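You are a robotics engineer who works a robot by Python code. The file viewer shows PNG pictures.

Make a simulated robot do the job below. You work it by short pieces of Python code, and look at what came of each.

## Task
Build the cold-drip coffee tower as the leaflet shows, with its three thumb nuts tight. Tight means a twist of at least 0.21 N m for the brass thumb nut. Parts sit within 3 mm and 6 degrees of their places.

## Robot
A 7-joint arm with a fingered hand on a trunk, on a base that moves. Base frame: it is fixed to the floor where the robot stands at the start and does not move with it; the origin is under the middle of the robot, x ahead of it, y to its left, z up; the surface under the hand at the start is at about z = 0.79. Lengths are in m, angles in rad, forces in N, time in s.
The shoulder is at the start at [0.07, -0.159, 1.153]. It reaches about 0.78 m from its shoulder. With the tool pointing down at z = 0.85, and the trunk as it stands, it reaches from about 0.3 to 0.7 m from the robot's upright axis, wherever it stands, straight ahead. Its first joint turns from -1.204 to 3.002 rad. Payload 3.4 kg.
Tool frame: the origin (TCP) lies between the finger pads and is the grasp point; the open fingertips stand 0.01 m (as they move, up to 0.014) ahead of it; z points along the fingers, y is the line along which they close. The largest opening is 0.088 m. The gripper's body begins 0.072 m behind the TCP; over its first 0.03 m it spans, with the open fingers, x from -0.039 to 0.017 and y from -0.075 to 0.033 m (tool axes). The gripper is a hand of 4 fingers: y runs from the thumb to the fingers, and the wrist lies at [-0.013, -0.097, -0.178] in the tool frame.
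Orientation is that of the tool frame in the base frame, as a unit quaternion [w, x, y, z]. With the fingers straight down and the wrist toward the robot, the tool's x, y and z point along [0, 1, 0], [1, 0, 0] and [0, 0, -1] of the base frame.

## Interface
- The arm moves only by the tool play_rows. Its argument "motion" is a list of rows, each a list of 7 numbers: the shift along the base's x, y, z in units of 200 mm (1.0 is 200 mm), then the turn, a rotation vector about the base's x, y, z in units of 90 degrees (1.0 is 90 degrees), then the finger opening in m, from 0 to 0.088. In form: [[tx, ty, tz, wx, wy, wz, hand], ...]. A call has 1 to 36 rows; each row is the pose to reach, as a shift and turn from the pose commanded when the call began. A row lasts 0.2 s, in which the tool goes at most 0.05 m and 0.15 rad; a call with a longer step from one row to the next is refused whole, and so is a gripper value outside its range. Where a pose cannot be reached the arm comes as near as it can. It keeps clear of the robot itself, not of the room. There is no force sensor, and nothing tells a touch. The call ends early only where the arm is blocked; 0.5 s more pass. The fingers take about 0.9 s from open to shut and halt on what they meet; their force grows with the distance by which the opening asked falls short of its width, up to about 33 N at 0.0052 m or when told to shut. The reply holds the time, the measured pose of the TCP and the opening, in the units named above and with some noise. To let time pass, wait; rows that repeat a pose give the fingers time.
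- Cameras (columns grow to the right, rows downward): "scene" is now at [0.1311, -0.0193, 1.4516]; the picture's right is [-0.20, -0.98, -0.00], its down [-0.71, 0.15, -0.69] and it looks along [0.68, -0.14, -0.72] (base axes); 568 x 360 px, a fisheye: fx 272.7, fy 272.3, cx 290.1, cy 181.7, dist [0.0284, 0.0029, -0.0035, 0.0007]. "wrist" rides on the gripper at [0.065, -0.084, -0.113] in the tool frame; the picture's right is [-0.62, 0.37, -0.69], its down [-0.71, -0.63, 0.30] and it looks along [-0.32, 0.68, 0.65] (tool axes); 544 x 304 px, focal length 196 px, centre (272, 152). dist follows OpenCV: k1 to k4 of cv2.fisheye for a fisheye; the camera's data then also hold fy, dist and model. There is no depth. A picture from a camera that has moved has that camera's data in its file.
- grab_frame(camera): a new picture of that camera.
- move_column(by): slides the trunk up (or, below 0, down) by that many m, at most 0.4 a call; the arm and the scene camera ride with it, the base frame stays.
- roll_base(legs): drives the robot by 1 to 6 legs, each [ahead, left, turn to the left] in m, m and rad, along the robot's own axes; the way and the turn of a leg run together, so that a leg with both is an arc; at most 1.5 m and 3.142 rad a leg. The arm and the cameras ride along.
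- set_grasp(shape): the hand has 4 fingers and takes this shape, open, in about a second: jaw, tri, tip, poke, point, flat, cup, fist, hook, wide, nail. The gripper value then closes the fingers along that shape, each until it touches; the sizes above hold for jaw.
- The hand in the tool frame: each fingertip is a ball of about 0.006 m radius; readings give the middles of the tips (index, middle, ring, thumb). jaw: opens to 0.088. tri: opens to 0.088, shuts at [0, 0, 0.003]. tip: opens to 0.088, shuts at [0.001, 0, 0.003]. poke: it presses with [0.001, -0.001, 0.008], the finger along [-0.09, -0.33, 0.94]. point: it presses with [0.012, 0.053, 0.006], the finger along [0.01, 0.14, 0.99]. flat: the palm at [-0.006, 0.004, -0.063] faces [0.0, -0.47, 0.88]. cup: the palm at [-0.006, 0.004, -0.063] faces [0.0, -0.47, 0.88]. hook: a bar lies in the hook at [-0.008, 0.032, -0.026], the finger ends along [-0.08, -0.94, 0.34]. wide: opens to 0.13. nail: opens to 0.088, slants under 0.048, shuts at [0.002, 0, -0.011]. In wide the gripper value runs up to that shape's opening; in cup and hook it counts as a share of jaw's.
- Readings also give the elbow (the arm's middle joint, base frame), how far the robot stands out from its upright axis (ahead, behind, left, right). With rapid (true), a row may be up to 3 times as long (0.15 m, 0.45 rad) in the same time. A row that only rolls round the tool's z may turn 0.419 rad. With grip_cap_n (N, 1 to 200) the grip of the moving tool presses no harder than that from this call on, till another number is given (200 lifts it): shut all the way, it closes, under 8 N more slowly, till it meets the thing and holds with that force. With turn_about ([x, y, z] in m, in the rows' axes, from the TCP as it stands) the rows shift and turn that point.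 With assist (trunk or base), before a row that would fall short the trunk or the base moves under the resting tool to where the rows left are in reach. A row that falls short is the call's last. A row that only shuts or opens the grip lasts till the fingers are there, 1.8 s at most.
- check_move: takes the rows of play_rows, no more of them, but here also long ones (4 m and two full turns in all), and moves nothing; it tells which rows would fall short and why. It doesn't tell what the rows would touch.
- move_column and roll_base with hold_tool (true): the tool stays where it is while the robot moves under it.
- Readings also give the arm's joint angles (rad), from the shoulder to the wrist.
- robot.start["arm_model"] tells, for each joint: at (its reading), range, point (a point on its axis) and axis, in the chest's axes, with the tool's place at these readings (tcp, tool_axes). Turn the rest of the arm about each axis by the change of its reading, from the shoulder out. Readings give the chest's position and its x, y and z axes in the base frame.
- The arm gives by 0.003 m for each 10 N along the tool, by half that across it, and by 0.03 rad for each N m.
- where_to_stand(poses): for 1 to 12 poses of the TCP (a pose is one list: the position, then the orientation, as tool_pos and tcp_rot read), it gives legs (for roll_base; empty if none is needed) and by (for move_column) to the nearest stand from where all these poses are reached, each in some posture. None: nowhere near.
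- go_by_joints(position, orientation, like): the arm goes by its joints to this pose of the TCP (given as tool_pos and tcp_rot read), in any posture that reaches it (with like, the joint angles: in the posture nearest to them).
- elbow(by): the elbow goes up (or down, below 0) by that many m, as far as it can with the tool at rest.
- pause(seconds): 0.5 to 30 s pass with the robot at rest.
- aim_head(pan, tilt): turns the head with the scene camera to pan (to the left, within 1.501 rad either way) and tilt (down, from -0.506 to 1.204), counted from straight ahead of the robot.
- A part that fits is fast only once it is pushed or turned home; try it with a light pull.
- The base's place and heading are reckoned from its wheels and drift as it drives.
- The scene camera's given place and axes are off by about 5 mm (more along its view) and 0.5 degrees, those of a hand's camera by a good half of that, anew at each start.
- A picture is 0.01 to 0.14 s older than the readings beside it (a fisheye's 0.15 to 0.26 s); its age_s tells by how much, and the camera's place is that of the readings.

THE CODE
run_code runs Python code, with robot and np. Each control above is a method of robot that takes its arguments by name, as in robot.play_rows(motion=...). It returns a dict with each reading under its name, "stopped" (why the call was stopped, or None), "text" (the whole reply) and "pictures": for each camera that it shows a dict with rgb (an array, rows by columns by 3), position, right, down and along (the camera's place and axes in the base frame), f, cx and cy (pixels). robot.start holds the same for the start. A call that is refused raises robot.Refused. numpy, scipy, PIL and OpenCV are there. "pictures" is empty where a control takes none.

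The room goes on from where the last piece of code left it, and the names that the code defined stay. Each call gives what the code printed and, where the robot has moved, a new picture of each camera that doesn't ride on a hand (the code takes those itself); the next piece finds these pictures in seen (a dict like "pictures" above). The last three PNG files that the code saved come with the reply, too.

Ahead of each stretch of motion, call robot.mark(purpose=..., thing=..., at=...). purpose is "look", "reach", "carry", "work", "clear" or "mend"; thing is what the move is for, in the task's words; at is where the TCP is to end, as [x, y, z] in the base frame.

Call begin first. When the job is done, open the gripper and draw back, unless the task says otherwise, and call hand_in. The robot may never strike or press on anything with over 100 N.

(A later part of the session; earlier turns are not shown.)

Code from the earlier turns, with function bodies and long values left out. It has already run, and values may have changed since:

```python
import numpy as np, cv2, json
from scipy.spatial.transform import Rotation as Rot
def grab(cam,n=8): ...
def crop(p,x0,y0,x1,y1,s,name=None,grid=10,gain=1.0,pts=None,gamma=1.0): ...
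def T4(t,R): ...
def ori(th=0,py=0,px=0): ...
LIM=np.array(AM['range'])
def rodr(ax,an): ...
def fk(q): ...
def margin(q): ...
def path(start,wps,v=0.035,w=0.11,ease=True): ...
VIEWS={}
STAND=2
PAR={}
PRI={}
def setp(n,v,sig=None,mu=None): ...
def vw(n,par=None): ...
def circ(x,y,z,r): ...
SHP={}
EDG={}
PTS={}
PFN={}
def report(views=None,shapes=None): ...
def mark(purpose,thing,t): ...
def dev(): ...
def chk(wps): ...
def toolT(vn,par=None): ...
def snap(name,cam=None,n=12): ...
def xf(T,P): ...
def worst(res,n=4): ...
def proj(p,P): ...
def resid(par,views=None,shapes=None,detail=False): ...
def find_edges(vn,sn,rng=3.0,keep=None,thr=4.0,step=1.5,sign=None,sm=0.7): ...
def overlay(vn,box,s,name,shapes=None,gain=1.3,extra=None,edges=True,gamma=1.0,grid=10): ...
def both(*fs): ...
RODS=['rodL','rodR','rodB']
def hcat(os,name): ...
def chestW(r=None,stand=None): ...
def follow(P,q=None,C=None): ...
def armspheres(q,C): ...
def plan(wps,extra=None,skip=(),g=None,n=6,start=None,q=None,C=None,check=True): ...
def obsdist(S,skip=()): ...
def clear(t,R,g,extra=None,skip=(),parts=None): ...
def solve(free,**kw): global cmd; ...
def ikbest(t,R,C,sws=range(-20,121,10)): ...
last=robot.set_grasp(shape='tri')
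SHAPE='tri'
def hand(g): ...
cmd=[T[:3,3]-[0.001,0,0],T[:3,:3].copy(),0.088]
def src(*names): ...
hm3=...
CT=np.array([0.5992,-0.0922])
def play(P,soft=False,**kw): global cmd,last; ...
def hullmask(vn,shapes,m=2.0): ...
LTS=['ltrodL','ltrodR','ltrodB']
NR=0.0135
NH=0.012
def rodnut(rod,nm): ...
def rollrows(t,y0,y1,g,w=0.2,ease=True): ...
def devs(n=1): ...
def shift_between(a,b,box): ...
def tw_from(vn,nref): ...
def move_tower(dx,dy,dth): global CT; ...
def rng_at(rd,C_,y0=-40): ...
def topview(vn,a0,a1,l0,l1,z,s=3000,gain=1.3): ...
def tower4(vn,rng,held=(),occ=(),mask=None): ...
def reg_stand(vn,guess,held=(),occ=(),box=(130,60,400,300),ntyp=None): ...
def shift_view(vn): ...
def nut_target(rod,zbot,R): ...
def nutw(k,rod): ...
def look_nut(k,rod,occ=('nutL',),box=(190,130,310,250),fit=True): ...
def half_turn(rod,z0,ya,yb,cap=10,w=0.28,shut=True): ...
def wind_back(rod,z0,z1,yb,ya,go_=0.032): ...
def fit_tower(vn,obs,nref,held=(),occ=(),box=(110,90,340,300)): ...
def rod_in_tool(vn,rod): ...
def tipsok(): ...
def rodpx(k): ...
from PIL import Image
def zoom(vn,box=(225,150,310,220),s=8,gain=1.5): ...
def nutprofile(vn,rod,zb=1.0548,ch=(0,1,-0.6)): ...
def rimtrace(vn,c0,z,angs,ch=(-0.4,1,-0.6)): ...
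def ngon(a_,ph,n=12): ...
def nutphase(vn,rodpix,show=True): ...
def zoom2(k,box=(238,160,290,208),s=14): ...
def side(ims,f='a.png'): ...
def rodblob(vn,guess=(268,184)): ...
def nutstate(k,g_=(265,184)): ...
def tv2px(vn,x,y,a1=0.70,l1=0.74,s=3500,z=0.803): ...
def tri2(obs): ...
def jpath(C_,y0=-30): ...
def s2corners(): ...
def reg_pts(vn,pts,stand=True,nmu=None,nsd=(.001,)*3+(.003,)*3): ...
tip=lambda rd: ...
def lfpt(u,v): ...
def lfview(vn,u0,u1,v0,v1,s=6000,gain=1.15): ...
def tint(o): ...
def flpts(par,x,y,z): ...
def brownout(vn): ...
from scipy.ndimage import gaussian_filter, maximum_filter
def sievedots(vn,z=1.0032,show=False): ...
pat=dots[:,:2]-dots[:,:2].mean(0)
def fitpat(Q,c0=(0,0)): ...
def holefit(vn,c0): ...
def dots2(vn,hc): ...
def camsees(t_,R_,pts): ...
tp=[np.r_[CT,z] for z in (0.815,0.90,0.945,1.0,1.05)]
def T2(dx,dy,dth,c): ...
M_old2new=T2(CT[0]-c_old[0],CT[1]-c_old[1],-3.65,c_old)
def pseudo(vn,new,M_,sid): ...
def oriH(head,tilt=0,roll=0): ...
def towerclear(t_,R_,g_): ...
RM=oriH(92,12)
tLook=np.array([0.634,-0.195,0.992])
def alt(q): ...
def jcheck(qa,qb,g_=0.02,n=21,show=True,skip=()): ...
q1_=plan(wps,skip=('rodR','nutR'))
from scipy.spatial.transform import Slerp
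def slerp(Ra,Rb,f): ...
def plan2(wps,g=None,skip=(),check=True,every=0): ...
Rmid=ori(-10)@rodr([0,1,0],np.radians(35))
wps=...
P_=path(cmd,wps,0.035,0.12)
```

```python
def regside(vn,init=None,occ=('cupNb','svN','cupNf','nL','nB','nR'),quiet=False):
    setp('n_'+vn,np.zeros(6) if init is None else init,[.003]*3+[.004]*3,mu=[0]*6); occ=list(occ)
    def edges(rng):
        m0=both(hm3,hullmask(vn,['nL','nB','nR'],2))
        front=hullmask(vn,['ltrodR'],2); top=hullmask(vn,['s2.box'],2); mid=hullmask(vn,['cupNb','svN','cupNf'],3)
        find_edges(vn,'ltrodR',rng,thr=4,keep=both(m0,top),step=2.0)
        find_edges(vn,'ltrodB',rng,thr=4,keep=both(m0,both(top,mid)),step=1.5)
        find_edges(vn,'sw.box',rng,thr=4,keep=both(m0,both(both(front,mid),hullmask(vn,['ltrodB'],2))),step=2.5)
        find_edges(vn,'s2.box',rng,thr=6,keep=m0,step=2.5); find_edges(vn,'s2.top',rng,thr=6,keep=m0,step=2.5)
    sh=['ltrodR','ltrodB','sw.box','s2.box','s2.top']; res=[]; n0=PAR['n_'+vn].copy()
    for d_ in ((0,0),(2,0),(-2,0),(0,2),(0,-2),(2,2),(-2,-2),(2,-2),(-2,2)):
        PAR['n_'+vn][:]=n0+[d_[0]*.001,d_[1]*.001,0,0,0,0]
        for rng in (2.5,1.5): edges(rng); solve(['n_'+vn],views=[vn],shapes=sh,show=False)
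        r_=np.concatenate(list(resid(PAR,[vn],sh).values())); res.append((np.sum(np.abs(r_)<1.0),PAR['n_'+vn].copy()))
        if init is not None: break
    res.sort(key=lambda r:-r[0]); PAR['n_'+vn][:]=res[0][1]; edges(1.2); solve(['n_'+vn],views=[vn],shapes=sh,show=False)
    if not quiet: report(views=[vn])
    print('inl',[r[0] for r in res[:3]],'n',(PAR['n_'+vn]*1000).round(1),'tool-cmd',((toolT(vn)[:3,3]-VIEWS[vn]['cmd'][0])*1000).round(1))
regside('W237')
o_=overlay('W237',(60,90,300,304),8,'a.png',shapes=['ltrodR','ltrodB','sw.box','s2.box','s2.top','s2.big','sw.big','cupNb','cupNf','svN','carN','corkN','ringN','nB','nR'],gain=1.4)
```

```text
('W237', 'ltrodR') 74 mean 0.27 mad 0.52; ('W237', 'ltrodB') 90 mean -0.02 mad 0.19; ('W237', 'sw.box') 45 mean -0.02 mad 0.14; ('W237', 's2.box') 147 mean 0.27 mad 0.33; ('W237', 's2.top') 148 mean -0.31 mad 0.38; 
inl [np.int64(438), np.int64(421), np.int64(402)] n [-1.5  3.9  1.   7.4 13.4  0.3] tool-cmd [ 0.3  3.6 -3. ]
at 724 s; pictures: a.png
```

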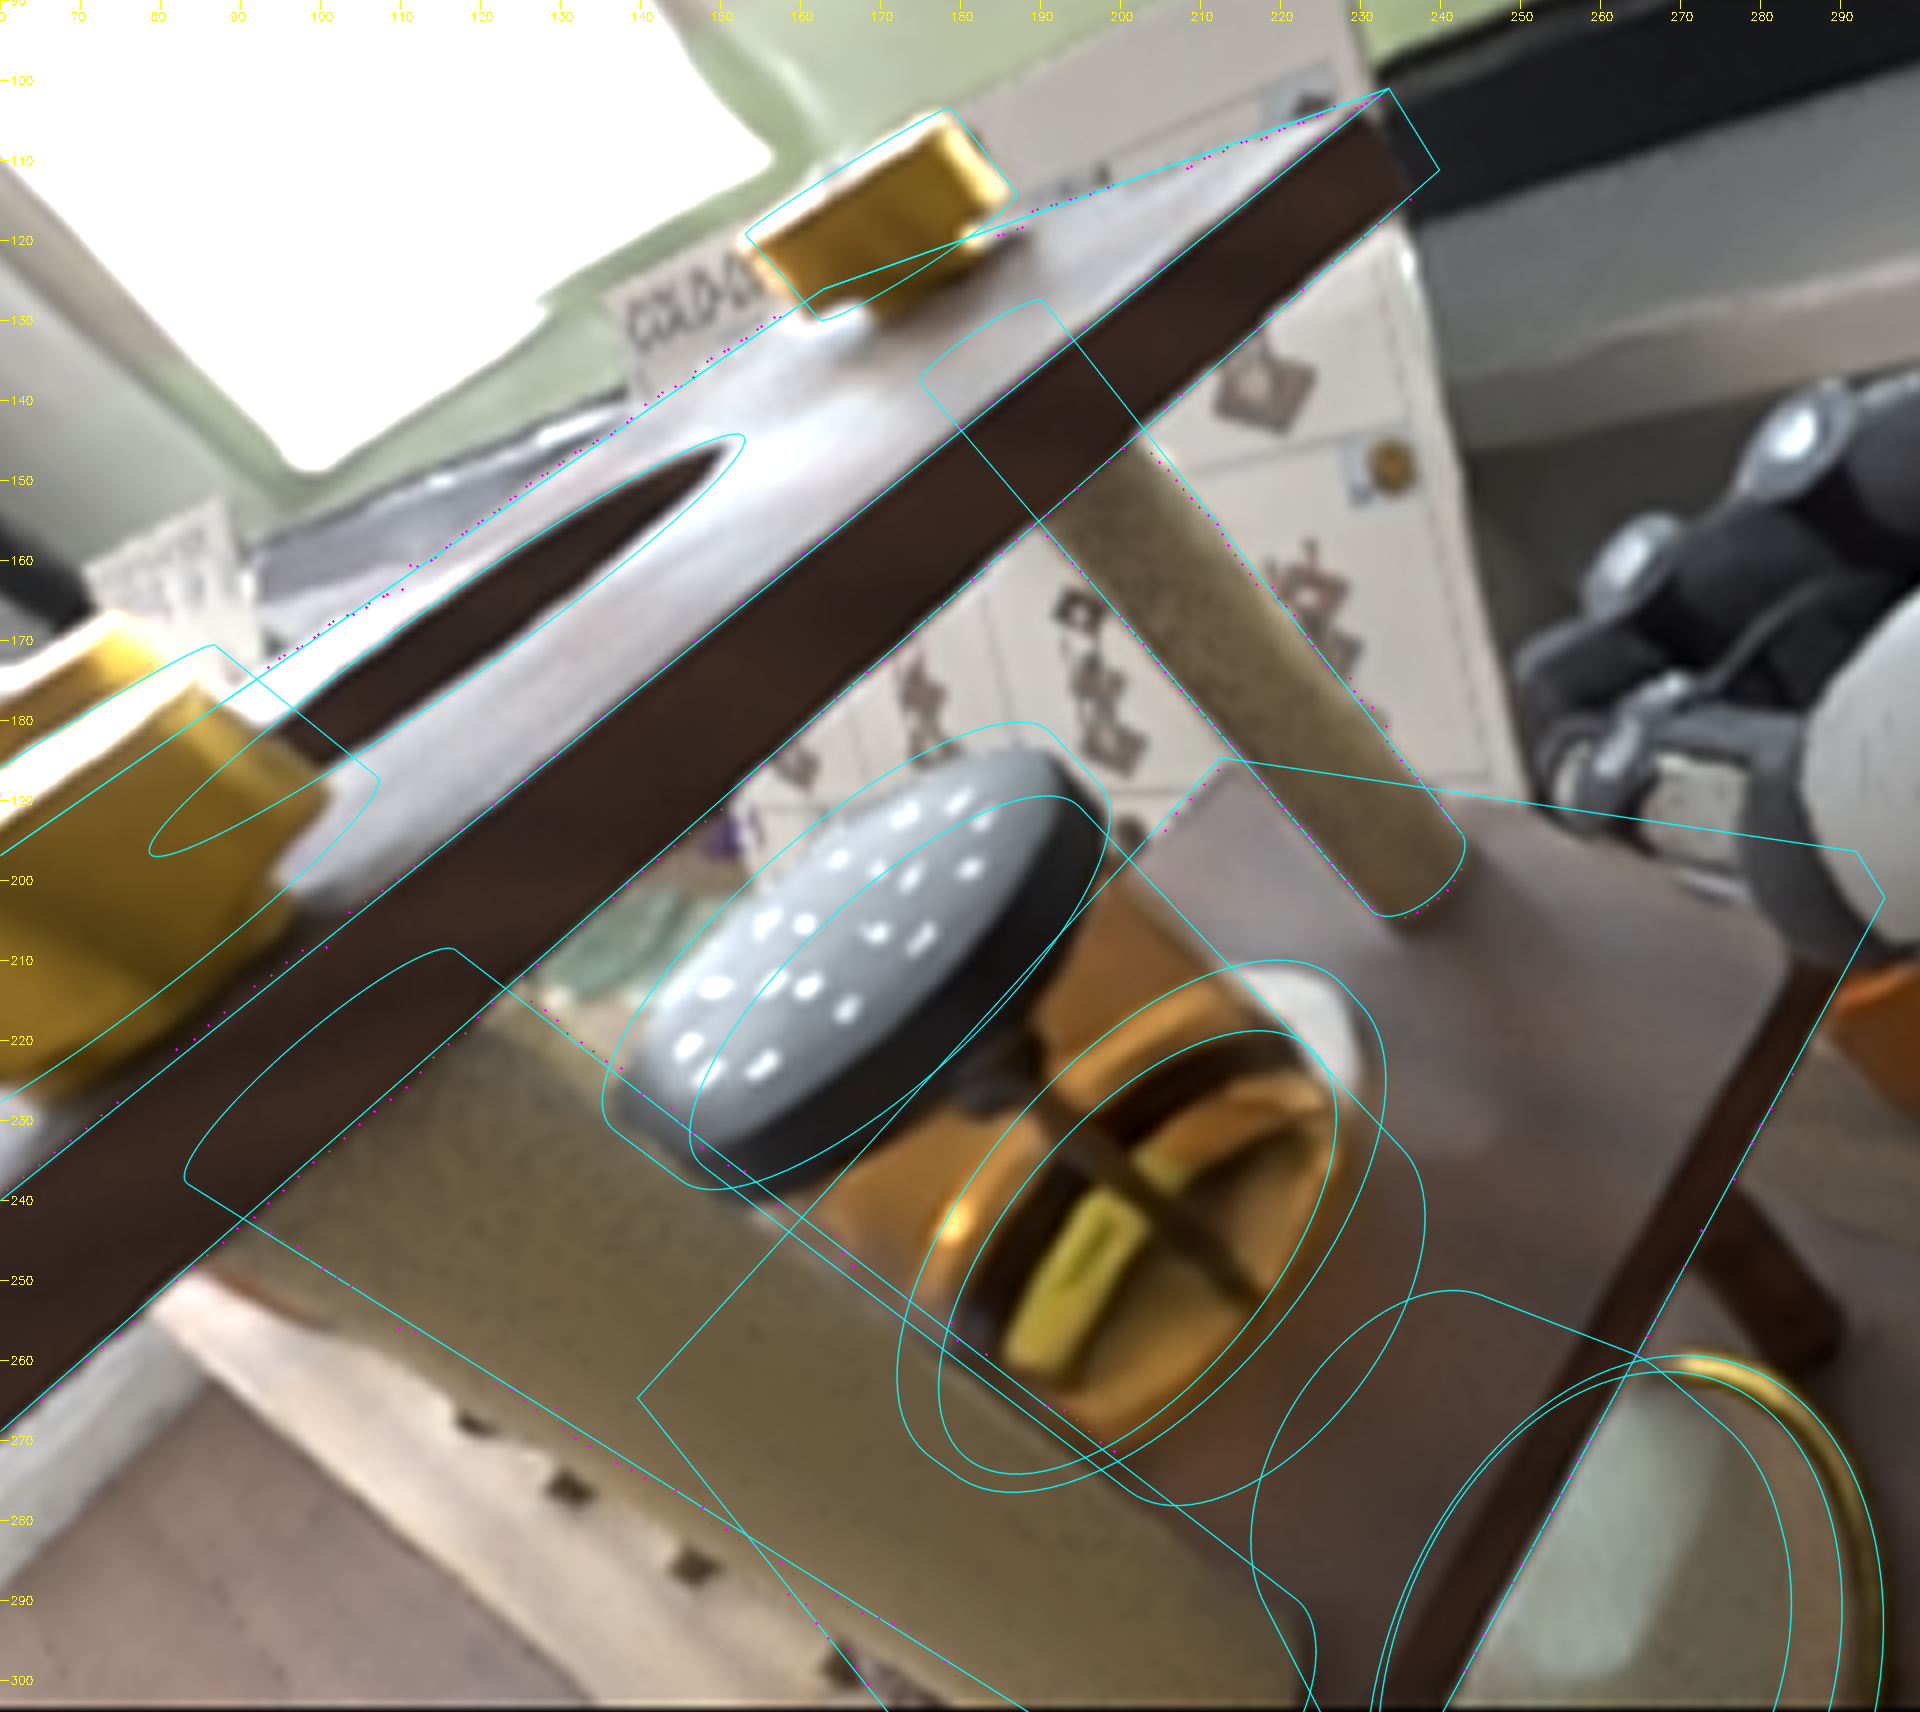

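```python
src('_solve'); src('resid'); print(SHP['ltrodB'][0],SHP['s2.box'][0],SHP['sw.box'][0],SHP['toprodB'][0],PAR['ltrodB'],PAR['ltrodR'],PAR['ltrodL'],PAR['lt'],NR,NH); print({k:PRI[k] for k in ('s2','sw','ltrodB','shd','m_wrist') if k in PRI}); print(PAR['m_wrist']); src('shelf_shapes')
import inspect
X=SHP['ltrodB'][1](PAR); print(X[:,2].min(),X[:,2].max(),np.ptp(X[:,0])/2)
```

```text
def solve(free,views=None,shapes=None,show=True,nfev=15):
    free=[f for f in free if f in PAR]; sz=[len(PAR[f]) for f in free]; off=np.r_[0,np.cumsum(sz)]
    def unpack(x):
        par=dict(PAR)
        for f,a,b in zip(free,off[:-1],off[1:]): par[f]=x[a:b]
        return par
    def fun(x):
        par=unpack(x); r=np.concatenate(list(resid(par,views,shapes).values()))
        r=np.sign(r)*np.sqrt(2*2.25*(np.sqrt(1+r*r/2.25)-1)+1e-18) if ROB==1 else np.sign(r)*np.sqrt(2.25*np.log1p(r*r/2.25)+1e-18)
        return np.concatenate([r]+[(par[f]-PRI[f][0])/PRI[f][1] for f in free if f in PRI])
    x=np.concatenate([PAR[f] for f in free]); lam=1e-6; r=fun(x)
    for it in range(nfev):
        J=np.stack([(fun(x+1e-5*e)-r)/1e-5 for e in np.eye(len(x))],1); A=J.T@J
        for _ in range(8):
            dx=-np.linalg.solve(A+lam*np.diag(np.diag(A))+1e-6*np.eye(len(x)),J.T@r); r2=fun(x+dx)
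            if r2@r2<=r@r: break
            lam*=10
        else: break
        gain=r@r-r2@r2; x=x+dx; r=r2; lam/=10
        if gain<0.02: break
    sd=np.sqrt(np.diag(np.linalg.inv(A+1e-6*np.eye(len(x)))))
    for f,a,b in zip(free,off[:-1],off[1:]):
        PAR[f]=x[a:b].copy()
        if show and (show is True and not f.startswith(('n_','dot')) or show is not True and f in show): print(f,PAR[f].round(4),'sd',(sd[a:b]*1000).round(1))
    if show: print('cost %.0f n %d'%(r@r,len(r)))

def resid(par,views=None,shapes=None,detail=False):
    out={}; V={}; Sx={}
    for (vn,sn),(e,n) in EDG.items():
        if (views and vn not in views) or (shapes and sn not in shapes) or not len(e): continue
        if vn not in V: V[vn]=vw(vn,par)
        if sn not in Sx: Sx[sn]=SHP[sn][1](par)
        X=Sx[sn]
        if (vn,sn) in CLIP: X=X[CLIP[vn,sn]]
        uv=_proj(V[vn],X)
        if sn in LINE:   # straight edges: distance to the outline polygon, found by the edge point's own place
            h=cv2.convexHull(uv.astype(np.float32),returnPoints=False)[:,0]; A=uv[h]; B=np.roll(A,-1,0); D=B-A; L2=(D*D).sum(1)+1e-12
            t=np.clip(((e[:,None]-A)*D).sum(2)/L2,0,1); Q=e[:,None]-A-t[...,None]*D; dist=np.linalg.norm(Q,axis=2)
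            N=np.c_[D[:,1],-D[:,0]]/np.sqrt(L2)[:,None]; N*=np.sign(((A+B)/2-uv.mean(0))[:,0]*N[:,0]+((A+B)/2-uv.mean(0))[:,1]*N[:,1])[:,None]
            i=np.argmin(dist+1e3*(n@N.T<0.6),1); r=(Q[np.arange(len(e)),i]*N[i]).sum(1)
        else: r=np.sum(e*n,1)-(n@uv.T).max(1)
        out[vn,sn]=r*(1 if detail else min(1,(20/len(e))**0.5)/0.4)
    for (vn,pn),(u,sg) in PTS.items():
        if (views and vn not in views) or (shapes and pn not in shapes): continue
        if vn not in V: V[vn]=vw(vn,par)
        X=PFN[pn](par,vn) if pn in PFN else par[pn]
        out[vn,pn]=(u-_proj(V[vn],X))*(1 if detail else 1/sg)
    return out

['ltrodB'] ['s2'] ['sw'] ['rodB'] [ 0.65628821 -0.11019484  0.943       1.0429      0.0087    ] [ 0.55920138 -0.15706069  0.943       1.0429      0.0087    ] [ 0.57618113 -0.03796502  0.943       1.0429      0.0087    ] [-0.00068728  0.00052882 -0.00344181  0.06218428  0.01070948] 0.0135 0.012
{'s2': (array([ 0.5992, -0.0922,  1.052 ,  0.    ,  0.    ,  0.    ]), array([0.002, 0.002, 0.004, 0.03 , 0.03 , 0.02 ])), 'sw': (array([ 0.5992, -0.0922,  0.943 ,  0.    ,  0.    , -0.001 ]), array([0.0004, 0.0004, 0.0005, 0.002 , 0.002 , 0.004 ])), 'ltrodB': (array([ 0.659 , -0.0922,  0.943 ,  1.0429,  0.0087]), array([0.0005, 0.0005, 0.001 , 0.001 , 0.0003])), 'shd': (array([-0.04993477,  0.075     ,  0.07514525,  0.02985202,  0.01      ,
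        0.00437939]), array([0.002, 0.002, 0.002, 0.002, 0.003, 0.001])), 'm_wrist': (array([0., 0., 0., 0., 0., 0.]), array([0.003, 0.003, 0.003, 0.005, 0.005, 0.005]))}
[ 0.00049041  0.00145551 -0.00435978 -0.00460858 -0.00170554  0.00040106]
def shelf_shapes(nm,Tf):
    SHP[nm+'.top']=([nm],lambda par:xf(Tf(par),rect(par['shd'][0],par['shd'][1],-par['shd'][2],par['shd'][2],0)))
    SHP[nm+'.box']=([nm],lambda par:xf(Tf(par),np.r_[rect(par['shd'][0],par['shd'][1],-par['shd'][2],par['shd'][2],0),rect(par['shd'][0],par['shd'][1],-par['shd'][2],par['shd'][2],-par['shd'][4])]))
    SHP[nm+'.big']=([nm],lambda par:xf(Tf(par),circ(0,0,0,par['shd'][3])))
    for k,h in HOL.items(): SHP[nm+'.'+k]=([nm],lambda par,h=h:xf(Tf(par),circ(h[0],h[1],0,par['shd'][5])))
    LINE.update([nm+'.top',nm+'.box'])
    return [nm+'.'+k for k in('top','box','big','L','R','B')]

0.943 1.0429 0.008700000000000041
at 724 s; pictures: none, as the robot has not moved
```

```python
for k in ('W222','W233'): pseudo(k,'W1'+k[1:],M_old2new,100)
BAV=['W235','W237','W1218','W1228','W1222','W1233']
for k in BAV: setp('n_'+k,PAR['n_'+k],[.003]*3+[.006]*3,mu=[0]*6)
setp('s2',PAR['s2'],[.002,.002,.003,.02,.02,.01]); setp('shd',PAR['shd'],[.0005,.0005,.0005,.0003,.001,.0001]); setp('sw',PAR['sw'],[1e-5,1e-5,1e-5,.003,.003,.005])
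for k in LTS: setp(k,PAR[k],[.001,.001,.0002,.001,.0005])
for k in RODS: setp(k,PAR[k],[.0012,.0012,1e-5,1e-5,1e-5])
setp('nutq',[1.055,0.0131,0.012],[.002,.0005,.0005])
for nm,rd in (('qL','rodL'),('qB','rodB'),('qR','rodR')):
    SHP[nm]=(['nutq',rd],lambda par,rd=rd:np.r_[circ(*par[rd][:2],par['nutq'][0],par['nutq'][1]),circ(*par[rd][:2],par['nutq'][0]+par['nutq'][2],par['nutq'][1])])
setp('svP',np.r_[CT+[0.0035,-0.0006],1.0025,0,0,np.radians(6.9)],[.005,.005,.003,.03,.03,.2])
def svT(par): p=par['svP']; return T4(p[:3],Rot.from_rotvec([p[3],p[4],0]).as_matrix()@rodr([0,0,1],p[5]))
for i in range(18): PFN['sd%d'%i]=(lambda par,vn,i=i:xf(svT(par),np.r_[pat[i],0]))
def dotpts(vn,rmax=2.5,sig=(0.8,2.0),thr=2.0):
    for i in range(18): PTS.pop((vn,'sd%d'%i),None)
    im=VIEWS[vn]['rgb'].astype(float).mean(2); d_=gaussian_filter(im,sig[0])-gaussian_filter(im,sig[1]); ys,xs=np.nonzero((d_==maximum_filter(d_,3))&(d_>thr)); v_=vw(vn)
    U=np.array([proj(v_,PFN['sd%d'%i](PAR,vn)) for i in range(18)]); C=[]
    for x,y in zip(xs,ys):
        if 2<x<541 and 2<y<301 and np.linalg.norm(U-[x,y],axis=1).min()<7:
            w_=np.clip(d_[y-1:y+2,x-1:x+2],0,None)**2; yy,xx=np.mgrid[-1:2,-1:2]; C.append((x+(w_*xx).sum()/w_.sum(),y+(w_*yy).sum()/w_.sum()))
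    C=np.array(C); sc=[]
    for dx in np.arange(-5,5.1,0.5):
        for dy in np.arange(-5,5.1,0.5): sc.append((np.exp(-np.linalg.norm(U[:,None]+[dx,dy]-C[None],axis=2).min(1)**2/2).sum(),dx,dy))
    s_,dx,dy=max(sc); D=np.linalg.norm(U[:,None]+[dx,dy]-C[None],axis=2); n_=0
    for i in range(18):
        j=D[i].argmin()
        if D[i,j]<rmax: PTS[vn,'sd%d'%i]=(C[j],0.6); n_+=1
    print(vn,'dots',n_,'shift',dx,dy)
def ba_edges(vn,rng):
    for q in [q for q in EDG if q[0]==vn]: EDG.pop(q)
    nuts=['qL','qB','qR'] if vn not in ('W1218','W1222') else ['qL','qB']
    occ=hullmask(vn,nuts+(['nR'] if len(nuts)==2 else []),2.5); m0=both(hm3,occ)
    if vn in ('W1218','W1222'): m0=both(m0,lambda e,n:np.hypot(e[:,0]-262,e[:,1]-187)>22)
    if vn=='W237':
        front=hullmask(vn,['ltrodR'],2); top=hullmask(vn,['s2.box'],2); mid=hullmask(vn,['cupNb','svN','cupNf'],3)
        find_edges(vn,'ltrodR',rng,thr=4,keep=both(both(m0,top),both(mid,hullmask(vn,['ltrodL'],2))),step=2.0); find_edges(vn,'ltrodB',rng,thr=4,keep=both(m0,both(top,mid)),step=1.5)
        find_edges(vn,'sw.box',rng,thr=4,keep=both(m0,both(both(front,mid),hullmask(vn,['ltrodB'],2))),step=2.5)
        dark=lambda e,n:(n[:,1]>0.2)
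        find_edges(vn,'s2.box',rng,thr=6,keep=both(m0,dark),step=2.5); find_edges(vn,'s2.top',rng,thr=6,keep=both(m0,dark),step=2.5)
    else:
        m_=both(m0,hullmask(vn,['s2.box'],2))
        for t_ in LTS: find_edges(vn,t_,rng,sign=(-1,-0.8,-0.3),thr=6,keep=both(m_,hullmask(vn,[o_ for o_ in LTS if o_!=t_]+(['cupNb','cupNf','svN'] if t_=='ltrodB' else []),1.5)),step=2.0)
        find_edges(vn,'sw.box',rng,keep=both(m_,hullmask(vn,LTS+['cupNb','cupNf','svN'])),thr=4,step=3.0)
        for s_ in ('s2.top','s2.box','s2.big'): find_edges(vn,s_,rng,keep=m0,thr=4,step=3.0 if s_!='s2.big' else 1.5)
    for nm in nuts:
        if nm=='qR' and vn in ('W1228','W1233'): continue
        find_edges(vn,nm,rng*(2 if vn=='W237' and nm=='qR' else 1),sign=(-0.7,-0.7,1.2) if vn!='W237' else None,thr=5,step=1.5,keep=both(hm3,hullmask(vn,[o for o in nuts if o!=nm],2)))
BAS=LTS+['sw.box','s2.top','s2.box','s2.big','qL','qB','qR']+['sd%d'%i for i in range(18)]
dotpts('W235',sig=(1.0,3.0)); dotpts('W237')
free=['n_'+k for k in BAV]+['s2','shd','sw','nutq','svP']+LTS+RODS
for rng in (2,1.5,1.2):
    for k in BAV: ba_edges(k,rng)
    solve(free,views=BAV,shapes=BAS,show=(rng==1.2))
report(views=BAV)
for k in BAV: print(k,(PAR['n_'+k]*1000).round(1))
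print('sieve - CT',((PAR['svP'][:2]-CT)*1000).round(1),'top hole - CT',((PAR['s2'][:2]-CT)*1000).round(1),'rods mean - CT',((np.mean([PAR[k][:2] for k in RODS],0)-CT)*1000).round(1))
```

```text
W235 dots 18 shift -0.5 -0.5
W237 dots 18 shift 0.0 1.5
s2 [ 0.5962 -0.1006  1.0531 -0.0067 -0.0067 -0.1475] sd [0.1 0.2 0.3 1.1 1.2 2.1]
shd [-0.0501  0.0747  0.075   0.0298  0.0097  0.0044] sd [0.1 0.2 0.2 0.1 0.1 0.1]
sw [ 5.971e-01 -1.018e-01  9.430e-01  1.000e-04 -3.000e-04 -1.378e-01] sd [0.  0.  0.  2.2 2.5 2.4]
nutq [1.0575 0.0134 0.0113] sd [0.3 0.  0.1]
svP [ 0.5993 -0.1025  1.0027  0.0071 -0.0109  0.1214] sd [ 0.2  0.2  0.2 10.7 10.6  5.8]
ltrodL [ 0.5762 -0.0371  0.943   1.0429  0.009 ] sd [0.3 0.2 0.2 1.  0.2]
ltrodR [ 0.5581 -0.1557  0.9428  1.0429  0.0088] sd [0.2 0.2 0.2 1.  0.1]
ltrodB [ 0.6564 -0.1101  0.943   1.0429  0.0086] sd [0.4 0.6 0.2 1.  0.1]
rodL [ 0.5754 -0.037   0.81    1.0712  0.004 ] sd [0.2 0.2 0.  0.  0. ]
rodR [ 0.5579 -0.1556  0.81    1.0712  0.004 ] sd [0.2 0.4 0.  0.  0. ]
rodB [ 0.6562 -0.1096  0.81    1.0712  0.004 ] sd [0.2 0.2 0.  0.  0. ]
cost 673 n 3609
('W235', 's2.top') 115 mean -0.07 mad 0.21; ('W235', 's2.box') 115 mean -0.07 mad 0.21; ('W235', 's2.big') 210 mean 0.05 mad 0.21; ('W235', 'qB') 121 mean 0.05 mad 0.23; ('W235', 'qR') 10 mean 0.13 mad 0.15; ('W237', 'ltrodR') 54 mean -0.13 mad 0.35; ('W237', 'ltrodB') 91 mean 0.03 mad 0.18; ('W237', 'sw.box') 43 mean 0.04 mad 0.07; ('W237', 's2.box') 99 mean -0.06 mad 0.19; ('W237', 's2.top') 99 mean 0.07 mad 0.08; ('W237', 'qL') 33 mean 0.04 mad 0.26; ('W237', 'qB') 42 mean -0.55 mad 0.57; ('W237', 'qR') 92 mean -0.13 mad 0.49; ('W1218', 'ltrodL') 20 mean 0.07 mad 0.14; ('W1218', 'ltrodR') 29 mean 0.14 mad 0.14; ('W1218', 'sw.box') 42 mean -0.15 mad 0.18; ('W1218', 's2.top') 82 mean -0.05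 mad 0.18; ('W1218', 's2.box') 83 mean 0.04 mad 0.20; ('W1218', 's2.big') 91 mean -0.15 mad 0.28; ('W1218', 'qL') 54 mean -0.03 mad 0.13; ('W1218', 'qB') 24 mean 0.05 mad 0.19; ('W1228', 'ltrodL') 27 mean 0.00 mad 0.12; ('W1228', 'ltrodR') 42 mean 0.18 mad 0.18; ('W1228', 'sw.box') 57 mean -0.02 mad 0.18; ('W1228', 's2.top') 96 mean -0.08 mad 0.11; ('W1228', 's2.box') 95 mean -0.03 mad 0.20; ('W1228', 's2.big') 89 mean -0.09 mad 0.18; ('W1228', 'qL') 73 mean 0.05 mad 0.20; ('W1228', 'qB') 39 mean 0.09 mad 0.12; ('W1222', 'sw.box') 61 mean -0.06 mad 0.33; ('W1222', 's2.top') 181 mean 0.05 mad 0.20; ('W1222', 's2.box') 163 mean 0.04 mad 0.20; ('W1222', 's2.big') 161 mean -0.08 mad 0.18; ('W1222', 'qL') 116 mean 0.19 mad 0.31; ('W1222', 'qB') 75 mean -0.04 mad 0.18; ('W1233', 's2.top') 123 mean -0.04 mad 0.20; ('W1233', 's2.box') 123 mean -0.04 mad 0.20; ('W1233', 's2.big') 207 mean -0.00 mad 0.36; ('W1233', 'qL') 55 mean -0.00 mad 0.34; ('W1233', 'qB') 112 mean 0.01 mad 0.14; ('W235', 'sd0') 2 [-0.2 -0. ]; ('W235', 'sd1') 2 [ 0.2 -0.1]; ('W235', 'sd2') 2 [-0.2 -0. ]; ('W235', 'sd3') 2 [0.3 0.1]; ('W235', 'sd4') 2 [-0.1  0. ]; ('W235', 'sd5') 2 [-0.3 -0.2]; ('W235', 'sd6') 2 [-0.4 -0.2]; ('W235', 'sd7') 2 [ 0.6 -0.1]; ('W235', 'sd8') 2 [ 0.4 -0.4]; ('W235', 'sd9') 2 [-0.2 -0.3]; ('W235', 'sd10') 2 [-0.3 -0. ]; ('W235', 'sd11') 2 [-0.  0.]; ('W235', 'sd12') 2 [-0.   0.1]; ('W235', 'sd13') 2 [ 0.1 -0.3]; ('W235', 'sd14') 2 [-0.1 -0. ]; ('W235', 'sd15') 2 [ 0.1 -0. ]; ('W235', 'sd16') 2 [-0.1 -0.2]; ('W235', 'sd17') 2 [-0.6 -0. ]; ('W237', 'sd0') 2 [ 0.4 -0.4]; ('W237', 'sd1') 2 [-0.1  0.1]; ('W237', 'sd2') 2 [-0.1  0.3]; ('W237', 'sd3') 2 [ 0.  -0.2]; ('W237', 'sd4') 2 [-0.3  0.1]; ('W237', 'sd5') 2 [0.1 0.4]; ('W237', 'sd6') 2 [-0.1 -0.1]; ('W237', 'sd7') 2 [-0.1 -0.1]; ('W237',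 'sd8') 2 [ 0.1 -0.1]; ('W237', 'sd9') 2 [-0.4  0.2]; ('W237', 'sd10') 2 [-0.2  0.1]; ('W237', 'sd11') 2 [-0.5  0.4]; ('W237', 'sd12') 2 [0.2 0.2]; ('W237', 'sd13') 2 [-0.1  0.3]; ('W237', 'sd14') 2 [-0.  -0.1]; ('W237', 'sd15') 2 [ 0.  -0.2]; ('W237', 'sd16') 2 [-0.5  0.3]; ('W237', 'sd17') 2 [-0.1  0.3]; 
W235 [-1.9  0.3 -1.5  5.5 11.1 -0.3]
W237 [ 0.   1.3 -1.   5.2  5.6 -7.1]
W1218 [-2.3 -2.9  0.5 -0.9  6.6 -5.6]
W1228 [-0.5 -0.8 -0.1  5.9  4.2 -2.8]
W1222 [-1.6 -0.9 -1.4  7.4  3.6 -1.2]
W1233 [-3.   0.8 -3.8  6.4  9.8 -7.8]
sieve - CT [ 2.2 -0.7] top hole - CT [-0.9  1.2] rods mean - CT [-0.6  1. ]
at 724 s; pictures: none, as the robot has not moved
```

```python
AXC=(CT+PAR['s2'][:2]+np.mean([PAR[k][:2] for k in LTS],0))/3; print('axis',AXC.round(4))
PAR['svN'][:]=PAR['svP'][:2]
setp('cupN',CT+[0.002,-0.0005],[.005,.005]); setp('cupQ',[0.0263,0.0345,0.9475,0.993],[.0004,.001,.001,.001])
SHP['cupNf']=(['cupN','cupQ'],lambda par:np.r_[circ(*par['cupN'],0.943,par['cupQ'][1]),circ(*par['cupN'],par['cupQ'][2],par['cupQ'][1])]); SHP['cupNb']=(['cupN','cupQ'],lambda par:np.r_[circ(*par['cupN'],0.947,par['cupQ'][0]),circ(*par['cupN'],par['cupQ'][3],par['cupQ'][0])])
SHP['svN']=(['svP'],lambda par:np.r_[xf(svT(par),circ(0,0,0,0.0293)),xf(svT(par),circ(0,0,-0.009,0.0293))])
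a_=overlay('W237',(130,175,245,285),8,None,shapes=['ltrodR','ltrodB','sw.big','cupNb','cupNf','svN'],gain=1.6,edges=False); b_=overlay('W237',(130,175,245,285),8,None,shapes=[],gain=1.9,gamma=0.8)
hcat([a_,b_],'a.png')
```

```text
axis [ 0.5967 -0.1011]
at 724 s; pictures: a.png
```

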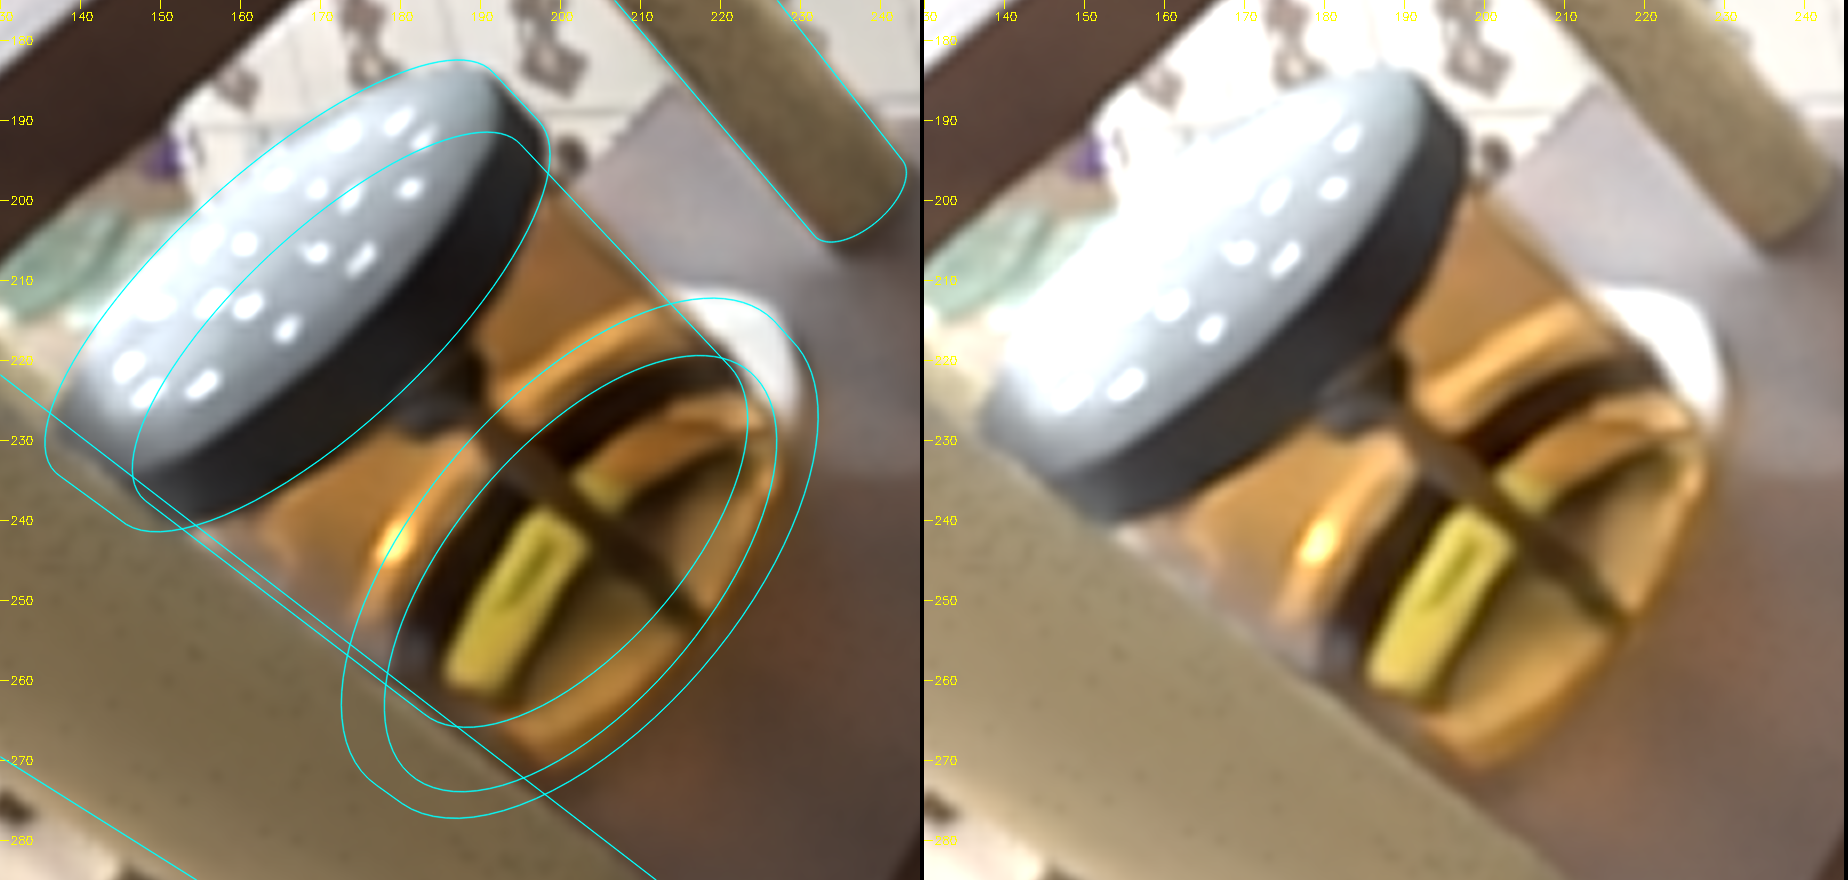

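```python
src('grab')
def snapS(name,n=40):
    p=grab('scene',n); del p['raw']; p['cam']='scene'; p['stand']=STAND; p['r']=dict(last); p['cmd']=list(cmd); VIEWS[name]=p; setp('n_'+name,[0]*6,[.003]*3+[.004]*3); return p
snapS('S237')
def regscene_tower(vn):
    shp=['ltrodL','ltrodR','sw.box','s2.top','s2.box','qL','qB','qR']
    for rng in (2.5,1.5,1.0,1.0):
        top=hullmask(vn,['s2.box'],1.5); nuts=hullmask(vn,['qL','qB','qR'],1.5)
        for t_ in ('ltrodL','ltrodR'): find_edges(vn,t_,rng,sign=(-1,-0.8,-0.3),thr=6,keep=top,step=1.0)
        find_edges(vn,'s2.top',rng,thr=3,keep=nuts,step=1.5); find_edges(vn,'sw.box',rng,thr=3,keep=both(top,hullmask(vn,['ltrodL','ltrodR'],1.5)),step=1.5)
        for nm in ('qL','qB','qR'): find_edges(vn,nm,rng,sign=(-0.7,-0.7,1.2),thr=5,step=1.0)
        solve(['n_'+vn],views=[vn],shapes=shp,show=False)
    report(views=[vn]); print((PAR['n_'+vn]*1000).round(1))
regscene_tower('S237')
a_=overlay('S237',(188,225,288,310),9,None,shapes=['ltrodL','ltrodR','sw.box','s2.top','qL','qR','cupNf','svN','s2.big','carN','corkN','ringN'],gain=1.6,edges=False); b_=overlay('S237',(188,225,288,310),9,None,shapes=[],gain=2.0)
hcat([a_,b_],'a.png')
```

```text
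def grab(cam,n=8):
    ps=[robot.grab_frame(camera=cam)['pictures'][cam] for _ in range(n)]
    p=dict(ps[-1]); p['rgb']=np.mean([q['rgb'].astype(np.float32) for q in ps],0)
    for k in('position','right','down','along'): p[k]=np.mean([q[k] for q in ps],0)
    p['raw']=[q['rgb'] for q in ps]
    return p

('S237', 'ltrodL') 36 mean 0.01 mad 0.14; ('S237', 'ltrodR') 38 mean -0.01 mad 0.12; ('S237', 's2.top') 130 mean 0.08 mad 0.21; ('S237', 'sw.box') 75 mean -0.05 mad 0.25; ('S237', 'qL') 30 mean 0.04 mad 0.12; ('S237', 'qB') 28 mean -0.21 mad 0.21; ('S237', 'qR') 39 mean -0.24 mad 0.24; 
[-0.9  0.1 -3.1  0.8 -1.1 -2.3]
at 724 s; pictures: a.png
```

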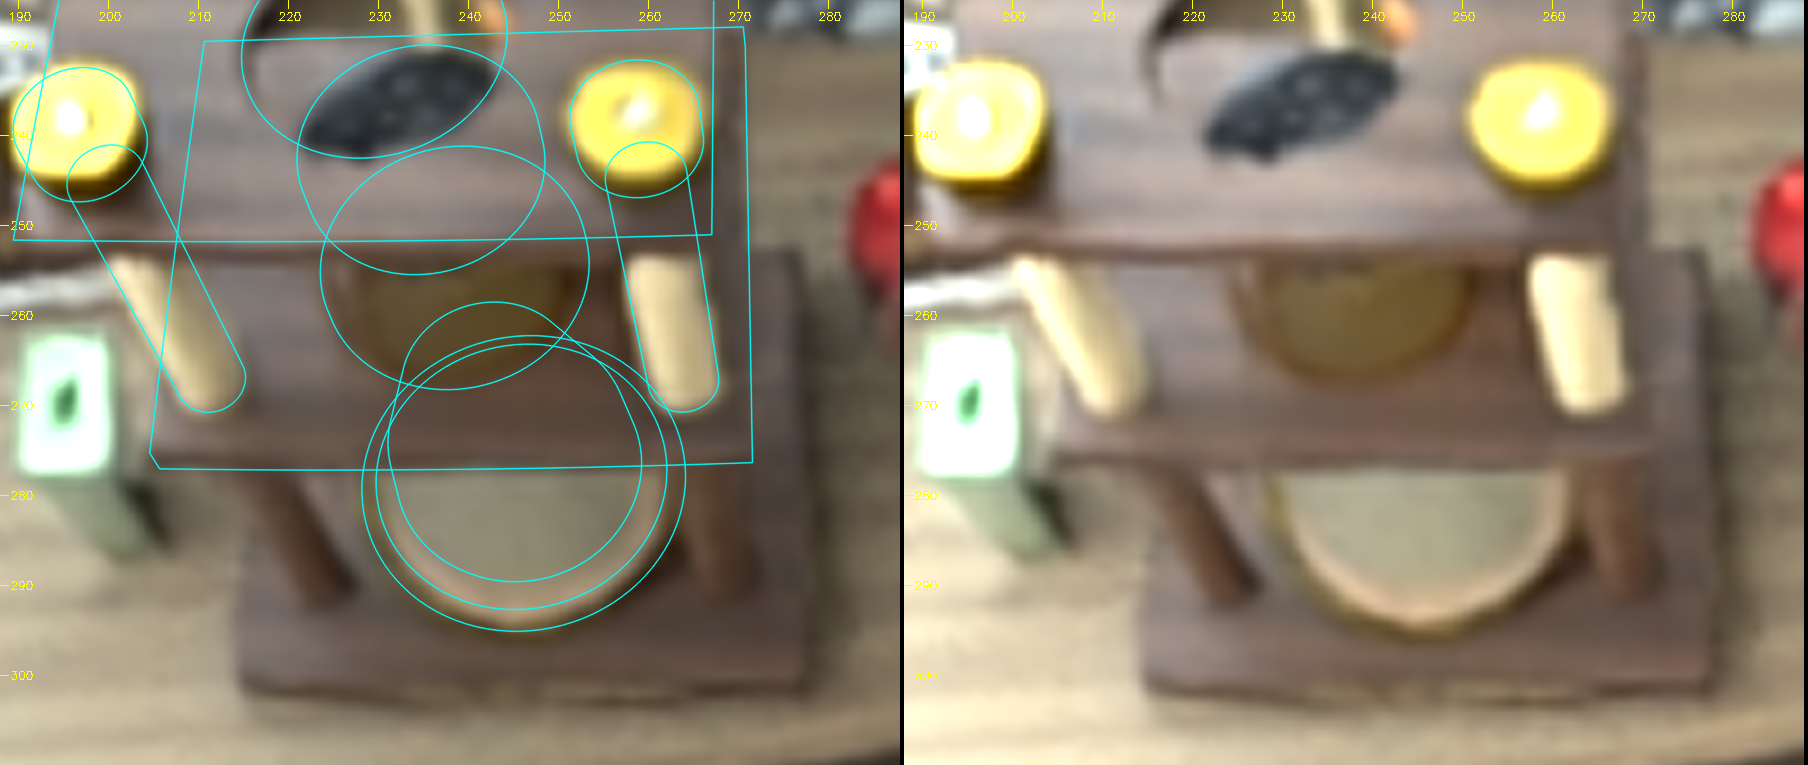

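```python
PAR['cupN'][:]=CT+[0.0023,0.0005]; PAR['cupQ'][:2]=[0.0260,0.0337]; GC=-0.007
print(hand(GC)['thumb'][[0,3,6,10,14]].round(4))
TH=np.array([0.0003,-0.0021,0.0019])
def pushpose(head,tilt,az,z,gap=0.0):
    R_=oriH(head,tilt); ball=np.r_[PAR['cupN']+(0.032+gap)*np.array([np.cos(np.radians(az)),np.sin(np.radians(az))]),z]; return ball-R_@TH,R_
for head in (92,100,108):
    for az in (-22,-30):
        t_,R_=pushpose(head,18,az,0.967); print(head,az,t_.round(4),worst(towerclear(t_,R_,GC),7))
```

```text
Traceback (most recent call last):
  File "code442", line 2, in <module>
    print(hand(GC)['thumb'][[0,3,6,10,14]].round(4))
          ~~~~~~~~~~~~~~~~~^^^^^^^^^^^^^^^
IndexError: index 14 is out of bounds for axis 0 with size 14
at 724 s; pictures: none, as the robot has not moved
```

```python
print(hand(GC)['thumb'].round(4))
TH=np.array([0.0003,-0.0021,0.0019])
def pushpose(head,tilt,az,z,gap=0.0):
    R_=oriH(head,tilt); ball=np.r_[PAR['cupN']+(0.032+gap)*np.array([np.cos(np.radians(az)),np.sin(np.radians(az))]),z]; return ball-R_@TH,R_
for head in (92,100,108):
    for az in (-22,-30):
        t_,R_=pushpose(head,18,az,0.967); print(head,az,t_.round(4),worst(towerclear(t_,R_,GC),7))
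Hs=hand(GC); T_=toolT('W237'); v_=vw('W237'); o_=crop(v_,230,120,400,240,9,gain=1.4,gamma=1.0,grid=10)
for k in ('thumb','fing'):
    for s_ in Hs[k]:
        X=xf(T_,s_[:3]); u=(proj(v_,X)-[230,120])*9; r_=s_[3]/((X-v_['position'])@v_['along'])*v_['f']*9; cv2.circle(o_,(int(u[0]),int(u[1])),int(r_),(0,255,255) if k=='thumb' else (255,255,0),1)
Image.fromarray(o_).save('a.png')
```

```text
[[ 0.     -0.0025  0.002   0.007 ]
 [ 0.     -0.0041 -0.0043  0.0074]
 [ 0.     -0.0056 -0.0106  0.0079]
 [ 0.     -0.0072 -0.0169  0.0083]
 [ 0.     -0.0087 -0.0231  0.0087]
 [ 0.     -0.0103 -0.0294  0.0091]
 [ 0.     -0.0118 -0.0357  0.0096]
 [ 0.     -0.0134 -0.042   0.01  ]
 [ 0.     -0.0134 -0.042   0.012 ]
 [ 0.0006 -0.0143 -0.0486  0.0126]
 [ 0.0012 -0.0152 -0.0552  0.0132]
 [ 0.0018 -0.0161 -0.0618  0.0138]
 [ 0.0024 -0.0171 -0.0684  0.0144]
 [ 0.003  -0.018  -0.075   0.015 ]]
92 -22 [ 0.6312 -0.1151  0.9673] [('thumb/cup', -1.7), ('fing/rodB', -0.8), ('fing/cup', 3.0), ('fing/sh1', 3.4), ('fing/flange', 5.8), ('palm/sh1', 6.9), ('thumb/flange', 11.7)]
92 -30 [ 0.6293 -0.1191  0.9673] [('thumb/cup', -1.6), ('fing/cup', 2.3), ('fing/sh1', 3.4), ('fing/rodB', 3.6), ('fing/flange', 5.8), ('palm/sh1', 7.3), ('thumb/flange', 11.7)]
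100 -22 [ 0.6315 -0.1147  0.9673] [('fing/rodB', -3.5), ('thumb/cup', -1.6), ('fing/cup', 2.3), ('fing/sh1', 3.4), ('fing/flange', 5.8), ('palm/sh1', 6.9), ('thumb/flange', 11.7)]
100 -30 [ 0.6295 -0.1188  0.9673] [('thumb/cup', -1.6), ('fing/rodB', 0.9), ('fing/cup', 1.6), ('fing/sh1', 3.4), ('fing/flange', 5.8), ('palm/sh1', 6.9), ('thumb/flange', 11.7)]
108 -22 [ 0.6316 -0.1144  0.9673] [('fing/rodB', -6.6), ('thumb/cup', -1.6), ('fing/cup', 1.6), ('fing/sh1', 3.4), ('fing/flange', 5.8), ('palm/sh1', 8.0), ('thumb/flange', 11.7)]
108 -30 [ 0.6297 -0.1184  0.9673] [('fing/rodB', -2.3), ('thumb/cup', -1.6), ('fing/cup', 0.9), ('fing/sh1', 3.4), ('fing/flange', 5.7), ('palm/sh1', 7.7), ('thumb/flange', 11.7)]
at 724 s; pictures: a.png
```

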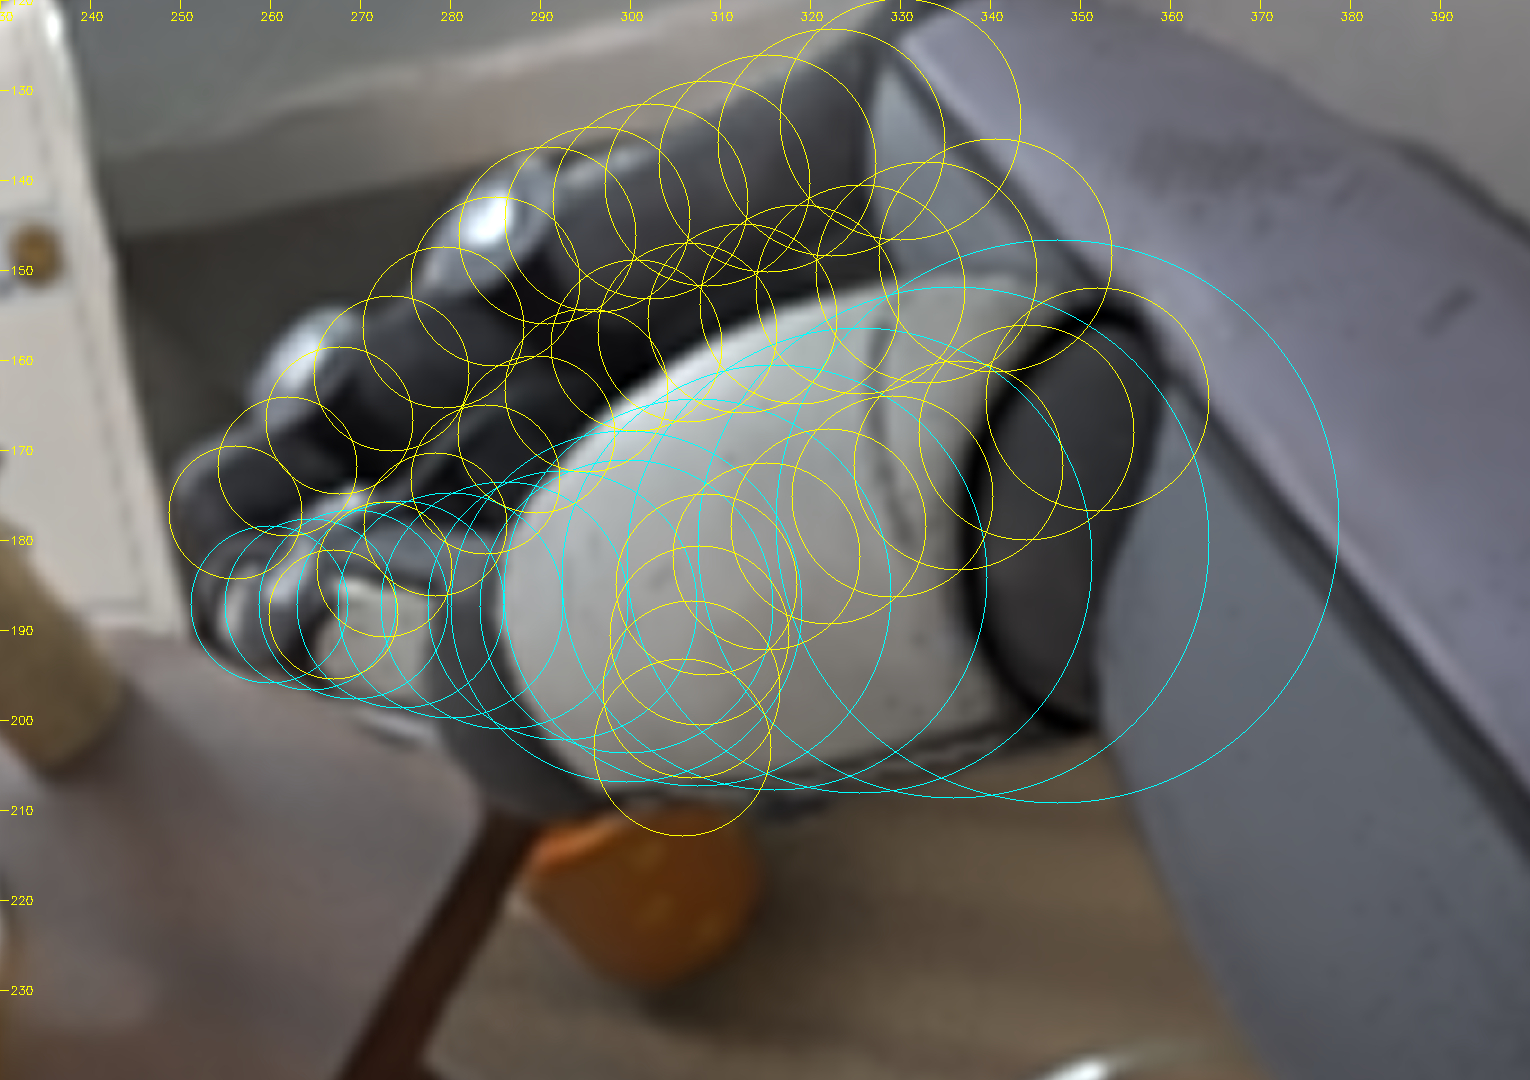

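```python
_hand3=hand
def hand(g):
    o=_hand3(g)
    if SHAPE=='tri' and g<0.01: o['fing']=np.r_[o['fing'],[[0.007,0.0165,-0.009,0.007],[-0.008,0.015,-0.009,0.007]]]
    return o
for head in (76,84):
    for az in (-28,-34):
        t_,R_=pushpose(head,18,az,0.969,gap=0.0035); print(head,az,t_.round(4),worst(towerclear(t_,R_,GC),7)); print('    ',camsees(t_,R_,[np.r_[CT,1.003],np.r_[PAR['rodR'][:2],1.02]]))
```

```text
76 -28 [ 0.6323 -0.1203  0.9693] [('thumb/cup', 1.8), ('fing/rodB', 5.1), ('fing/sh1', 5.4), ('fing/cup', 7.1), ('fing/flange', 8.6), ('thumb/rodB', 11.1), ('palm/sh1', 11.1)]
     (array([ 0.53 , -0.184,  1.066]), 'az 51 dist 0.11', [[199.0, 199.0], [254.0, 242.0]], array([ True,  True]))
76 -34 [ 0.6304 -0.1235  0.9693] [('thumb/cup', 1.8), ('fing/sh1', 5.4), ('fing/cup', 6.7), ('fing/rodB', 8.5), ('fing/flange', 8.6), ('palm/sh1', 12.7), ('thumb/flange', 13.7)]
     (array([ 0.528, -0.188,  1.066]), 'az 51 dist 0.11', [[196.0, 197.0], [246.0, 236.0]], array([ True,  True]))
84 -28 [ 0.6326 -0.12    0.9693] [('thumb/cup', 1.8), ('fing/rodB', 3.8), ('fing/sh1', 5.4), ('fing/cup', 6.6), ('fing/flange', 8.6), ('palm/sh1', 10.2), ('thumb/rodB', 11.1)]
     (array([ 0.54 , -0.198,  1.066]), 'az 59 dist 0.11', [[195.0, 196.0], [218.0, 260.0]], array([ True,  True]))
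84 -34 [ 0.6307 -0.1232  0.9693] [('thumb/cup', 1.8), ('fing/sh1', 5.4), ('fing/cup', 6.1), ('fing/rodB', 7.5), ('fing/flange', 8.6), ('palm/sh1', 11.6), ('thumb/flange', 13.7)]
     (array([ 0.539, -0.201,  1.066]), 'az 59 dist 0.12', [[193.0, 194.0], [213.0, 252.0]], array([ True,  True]))
at 724 s; pictures: none, as the robot has not moved
```

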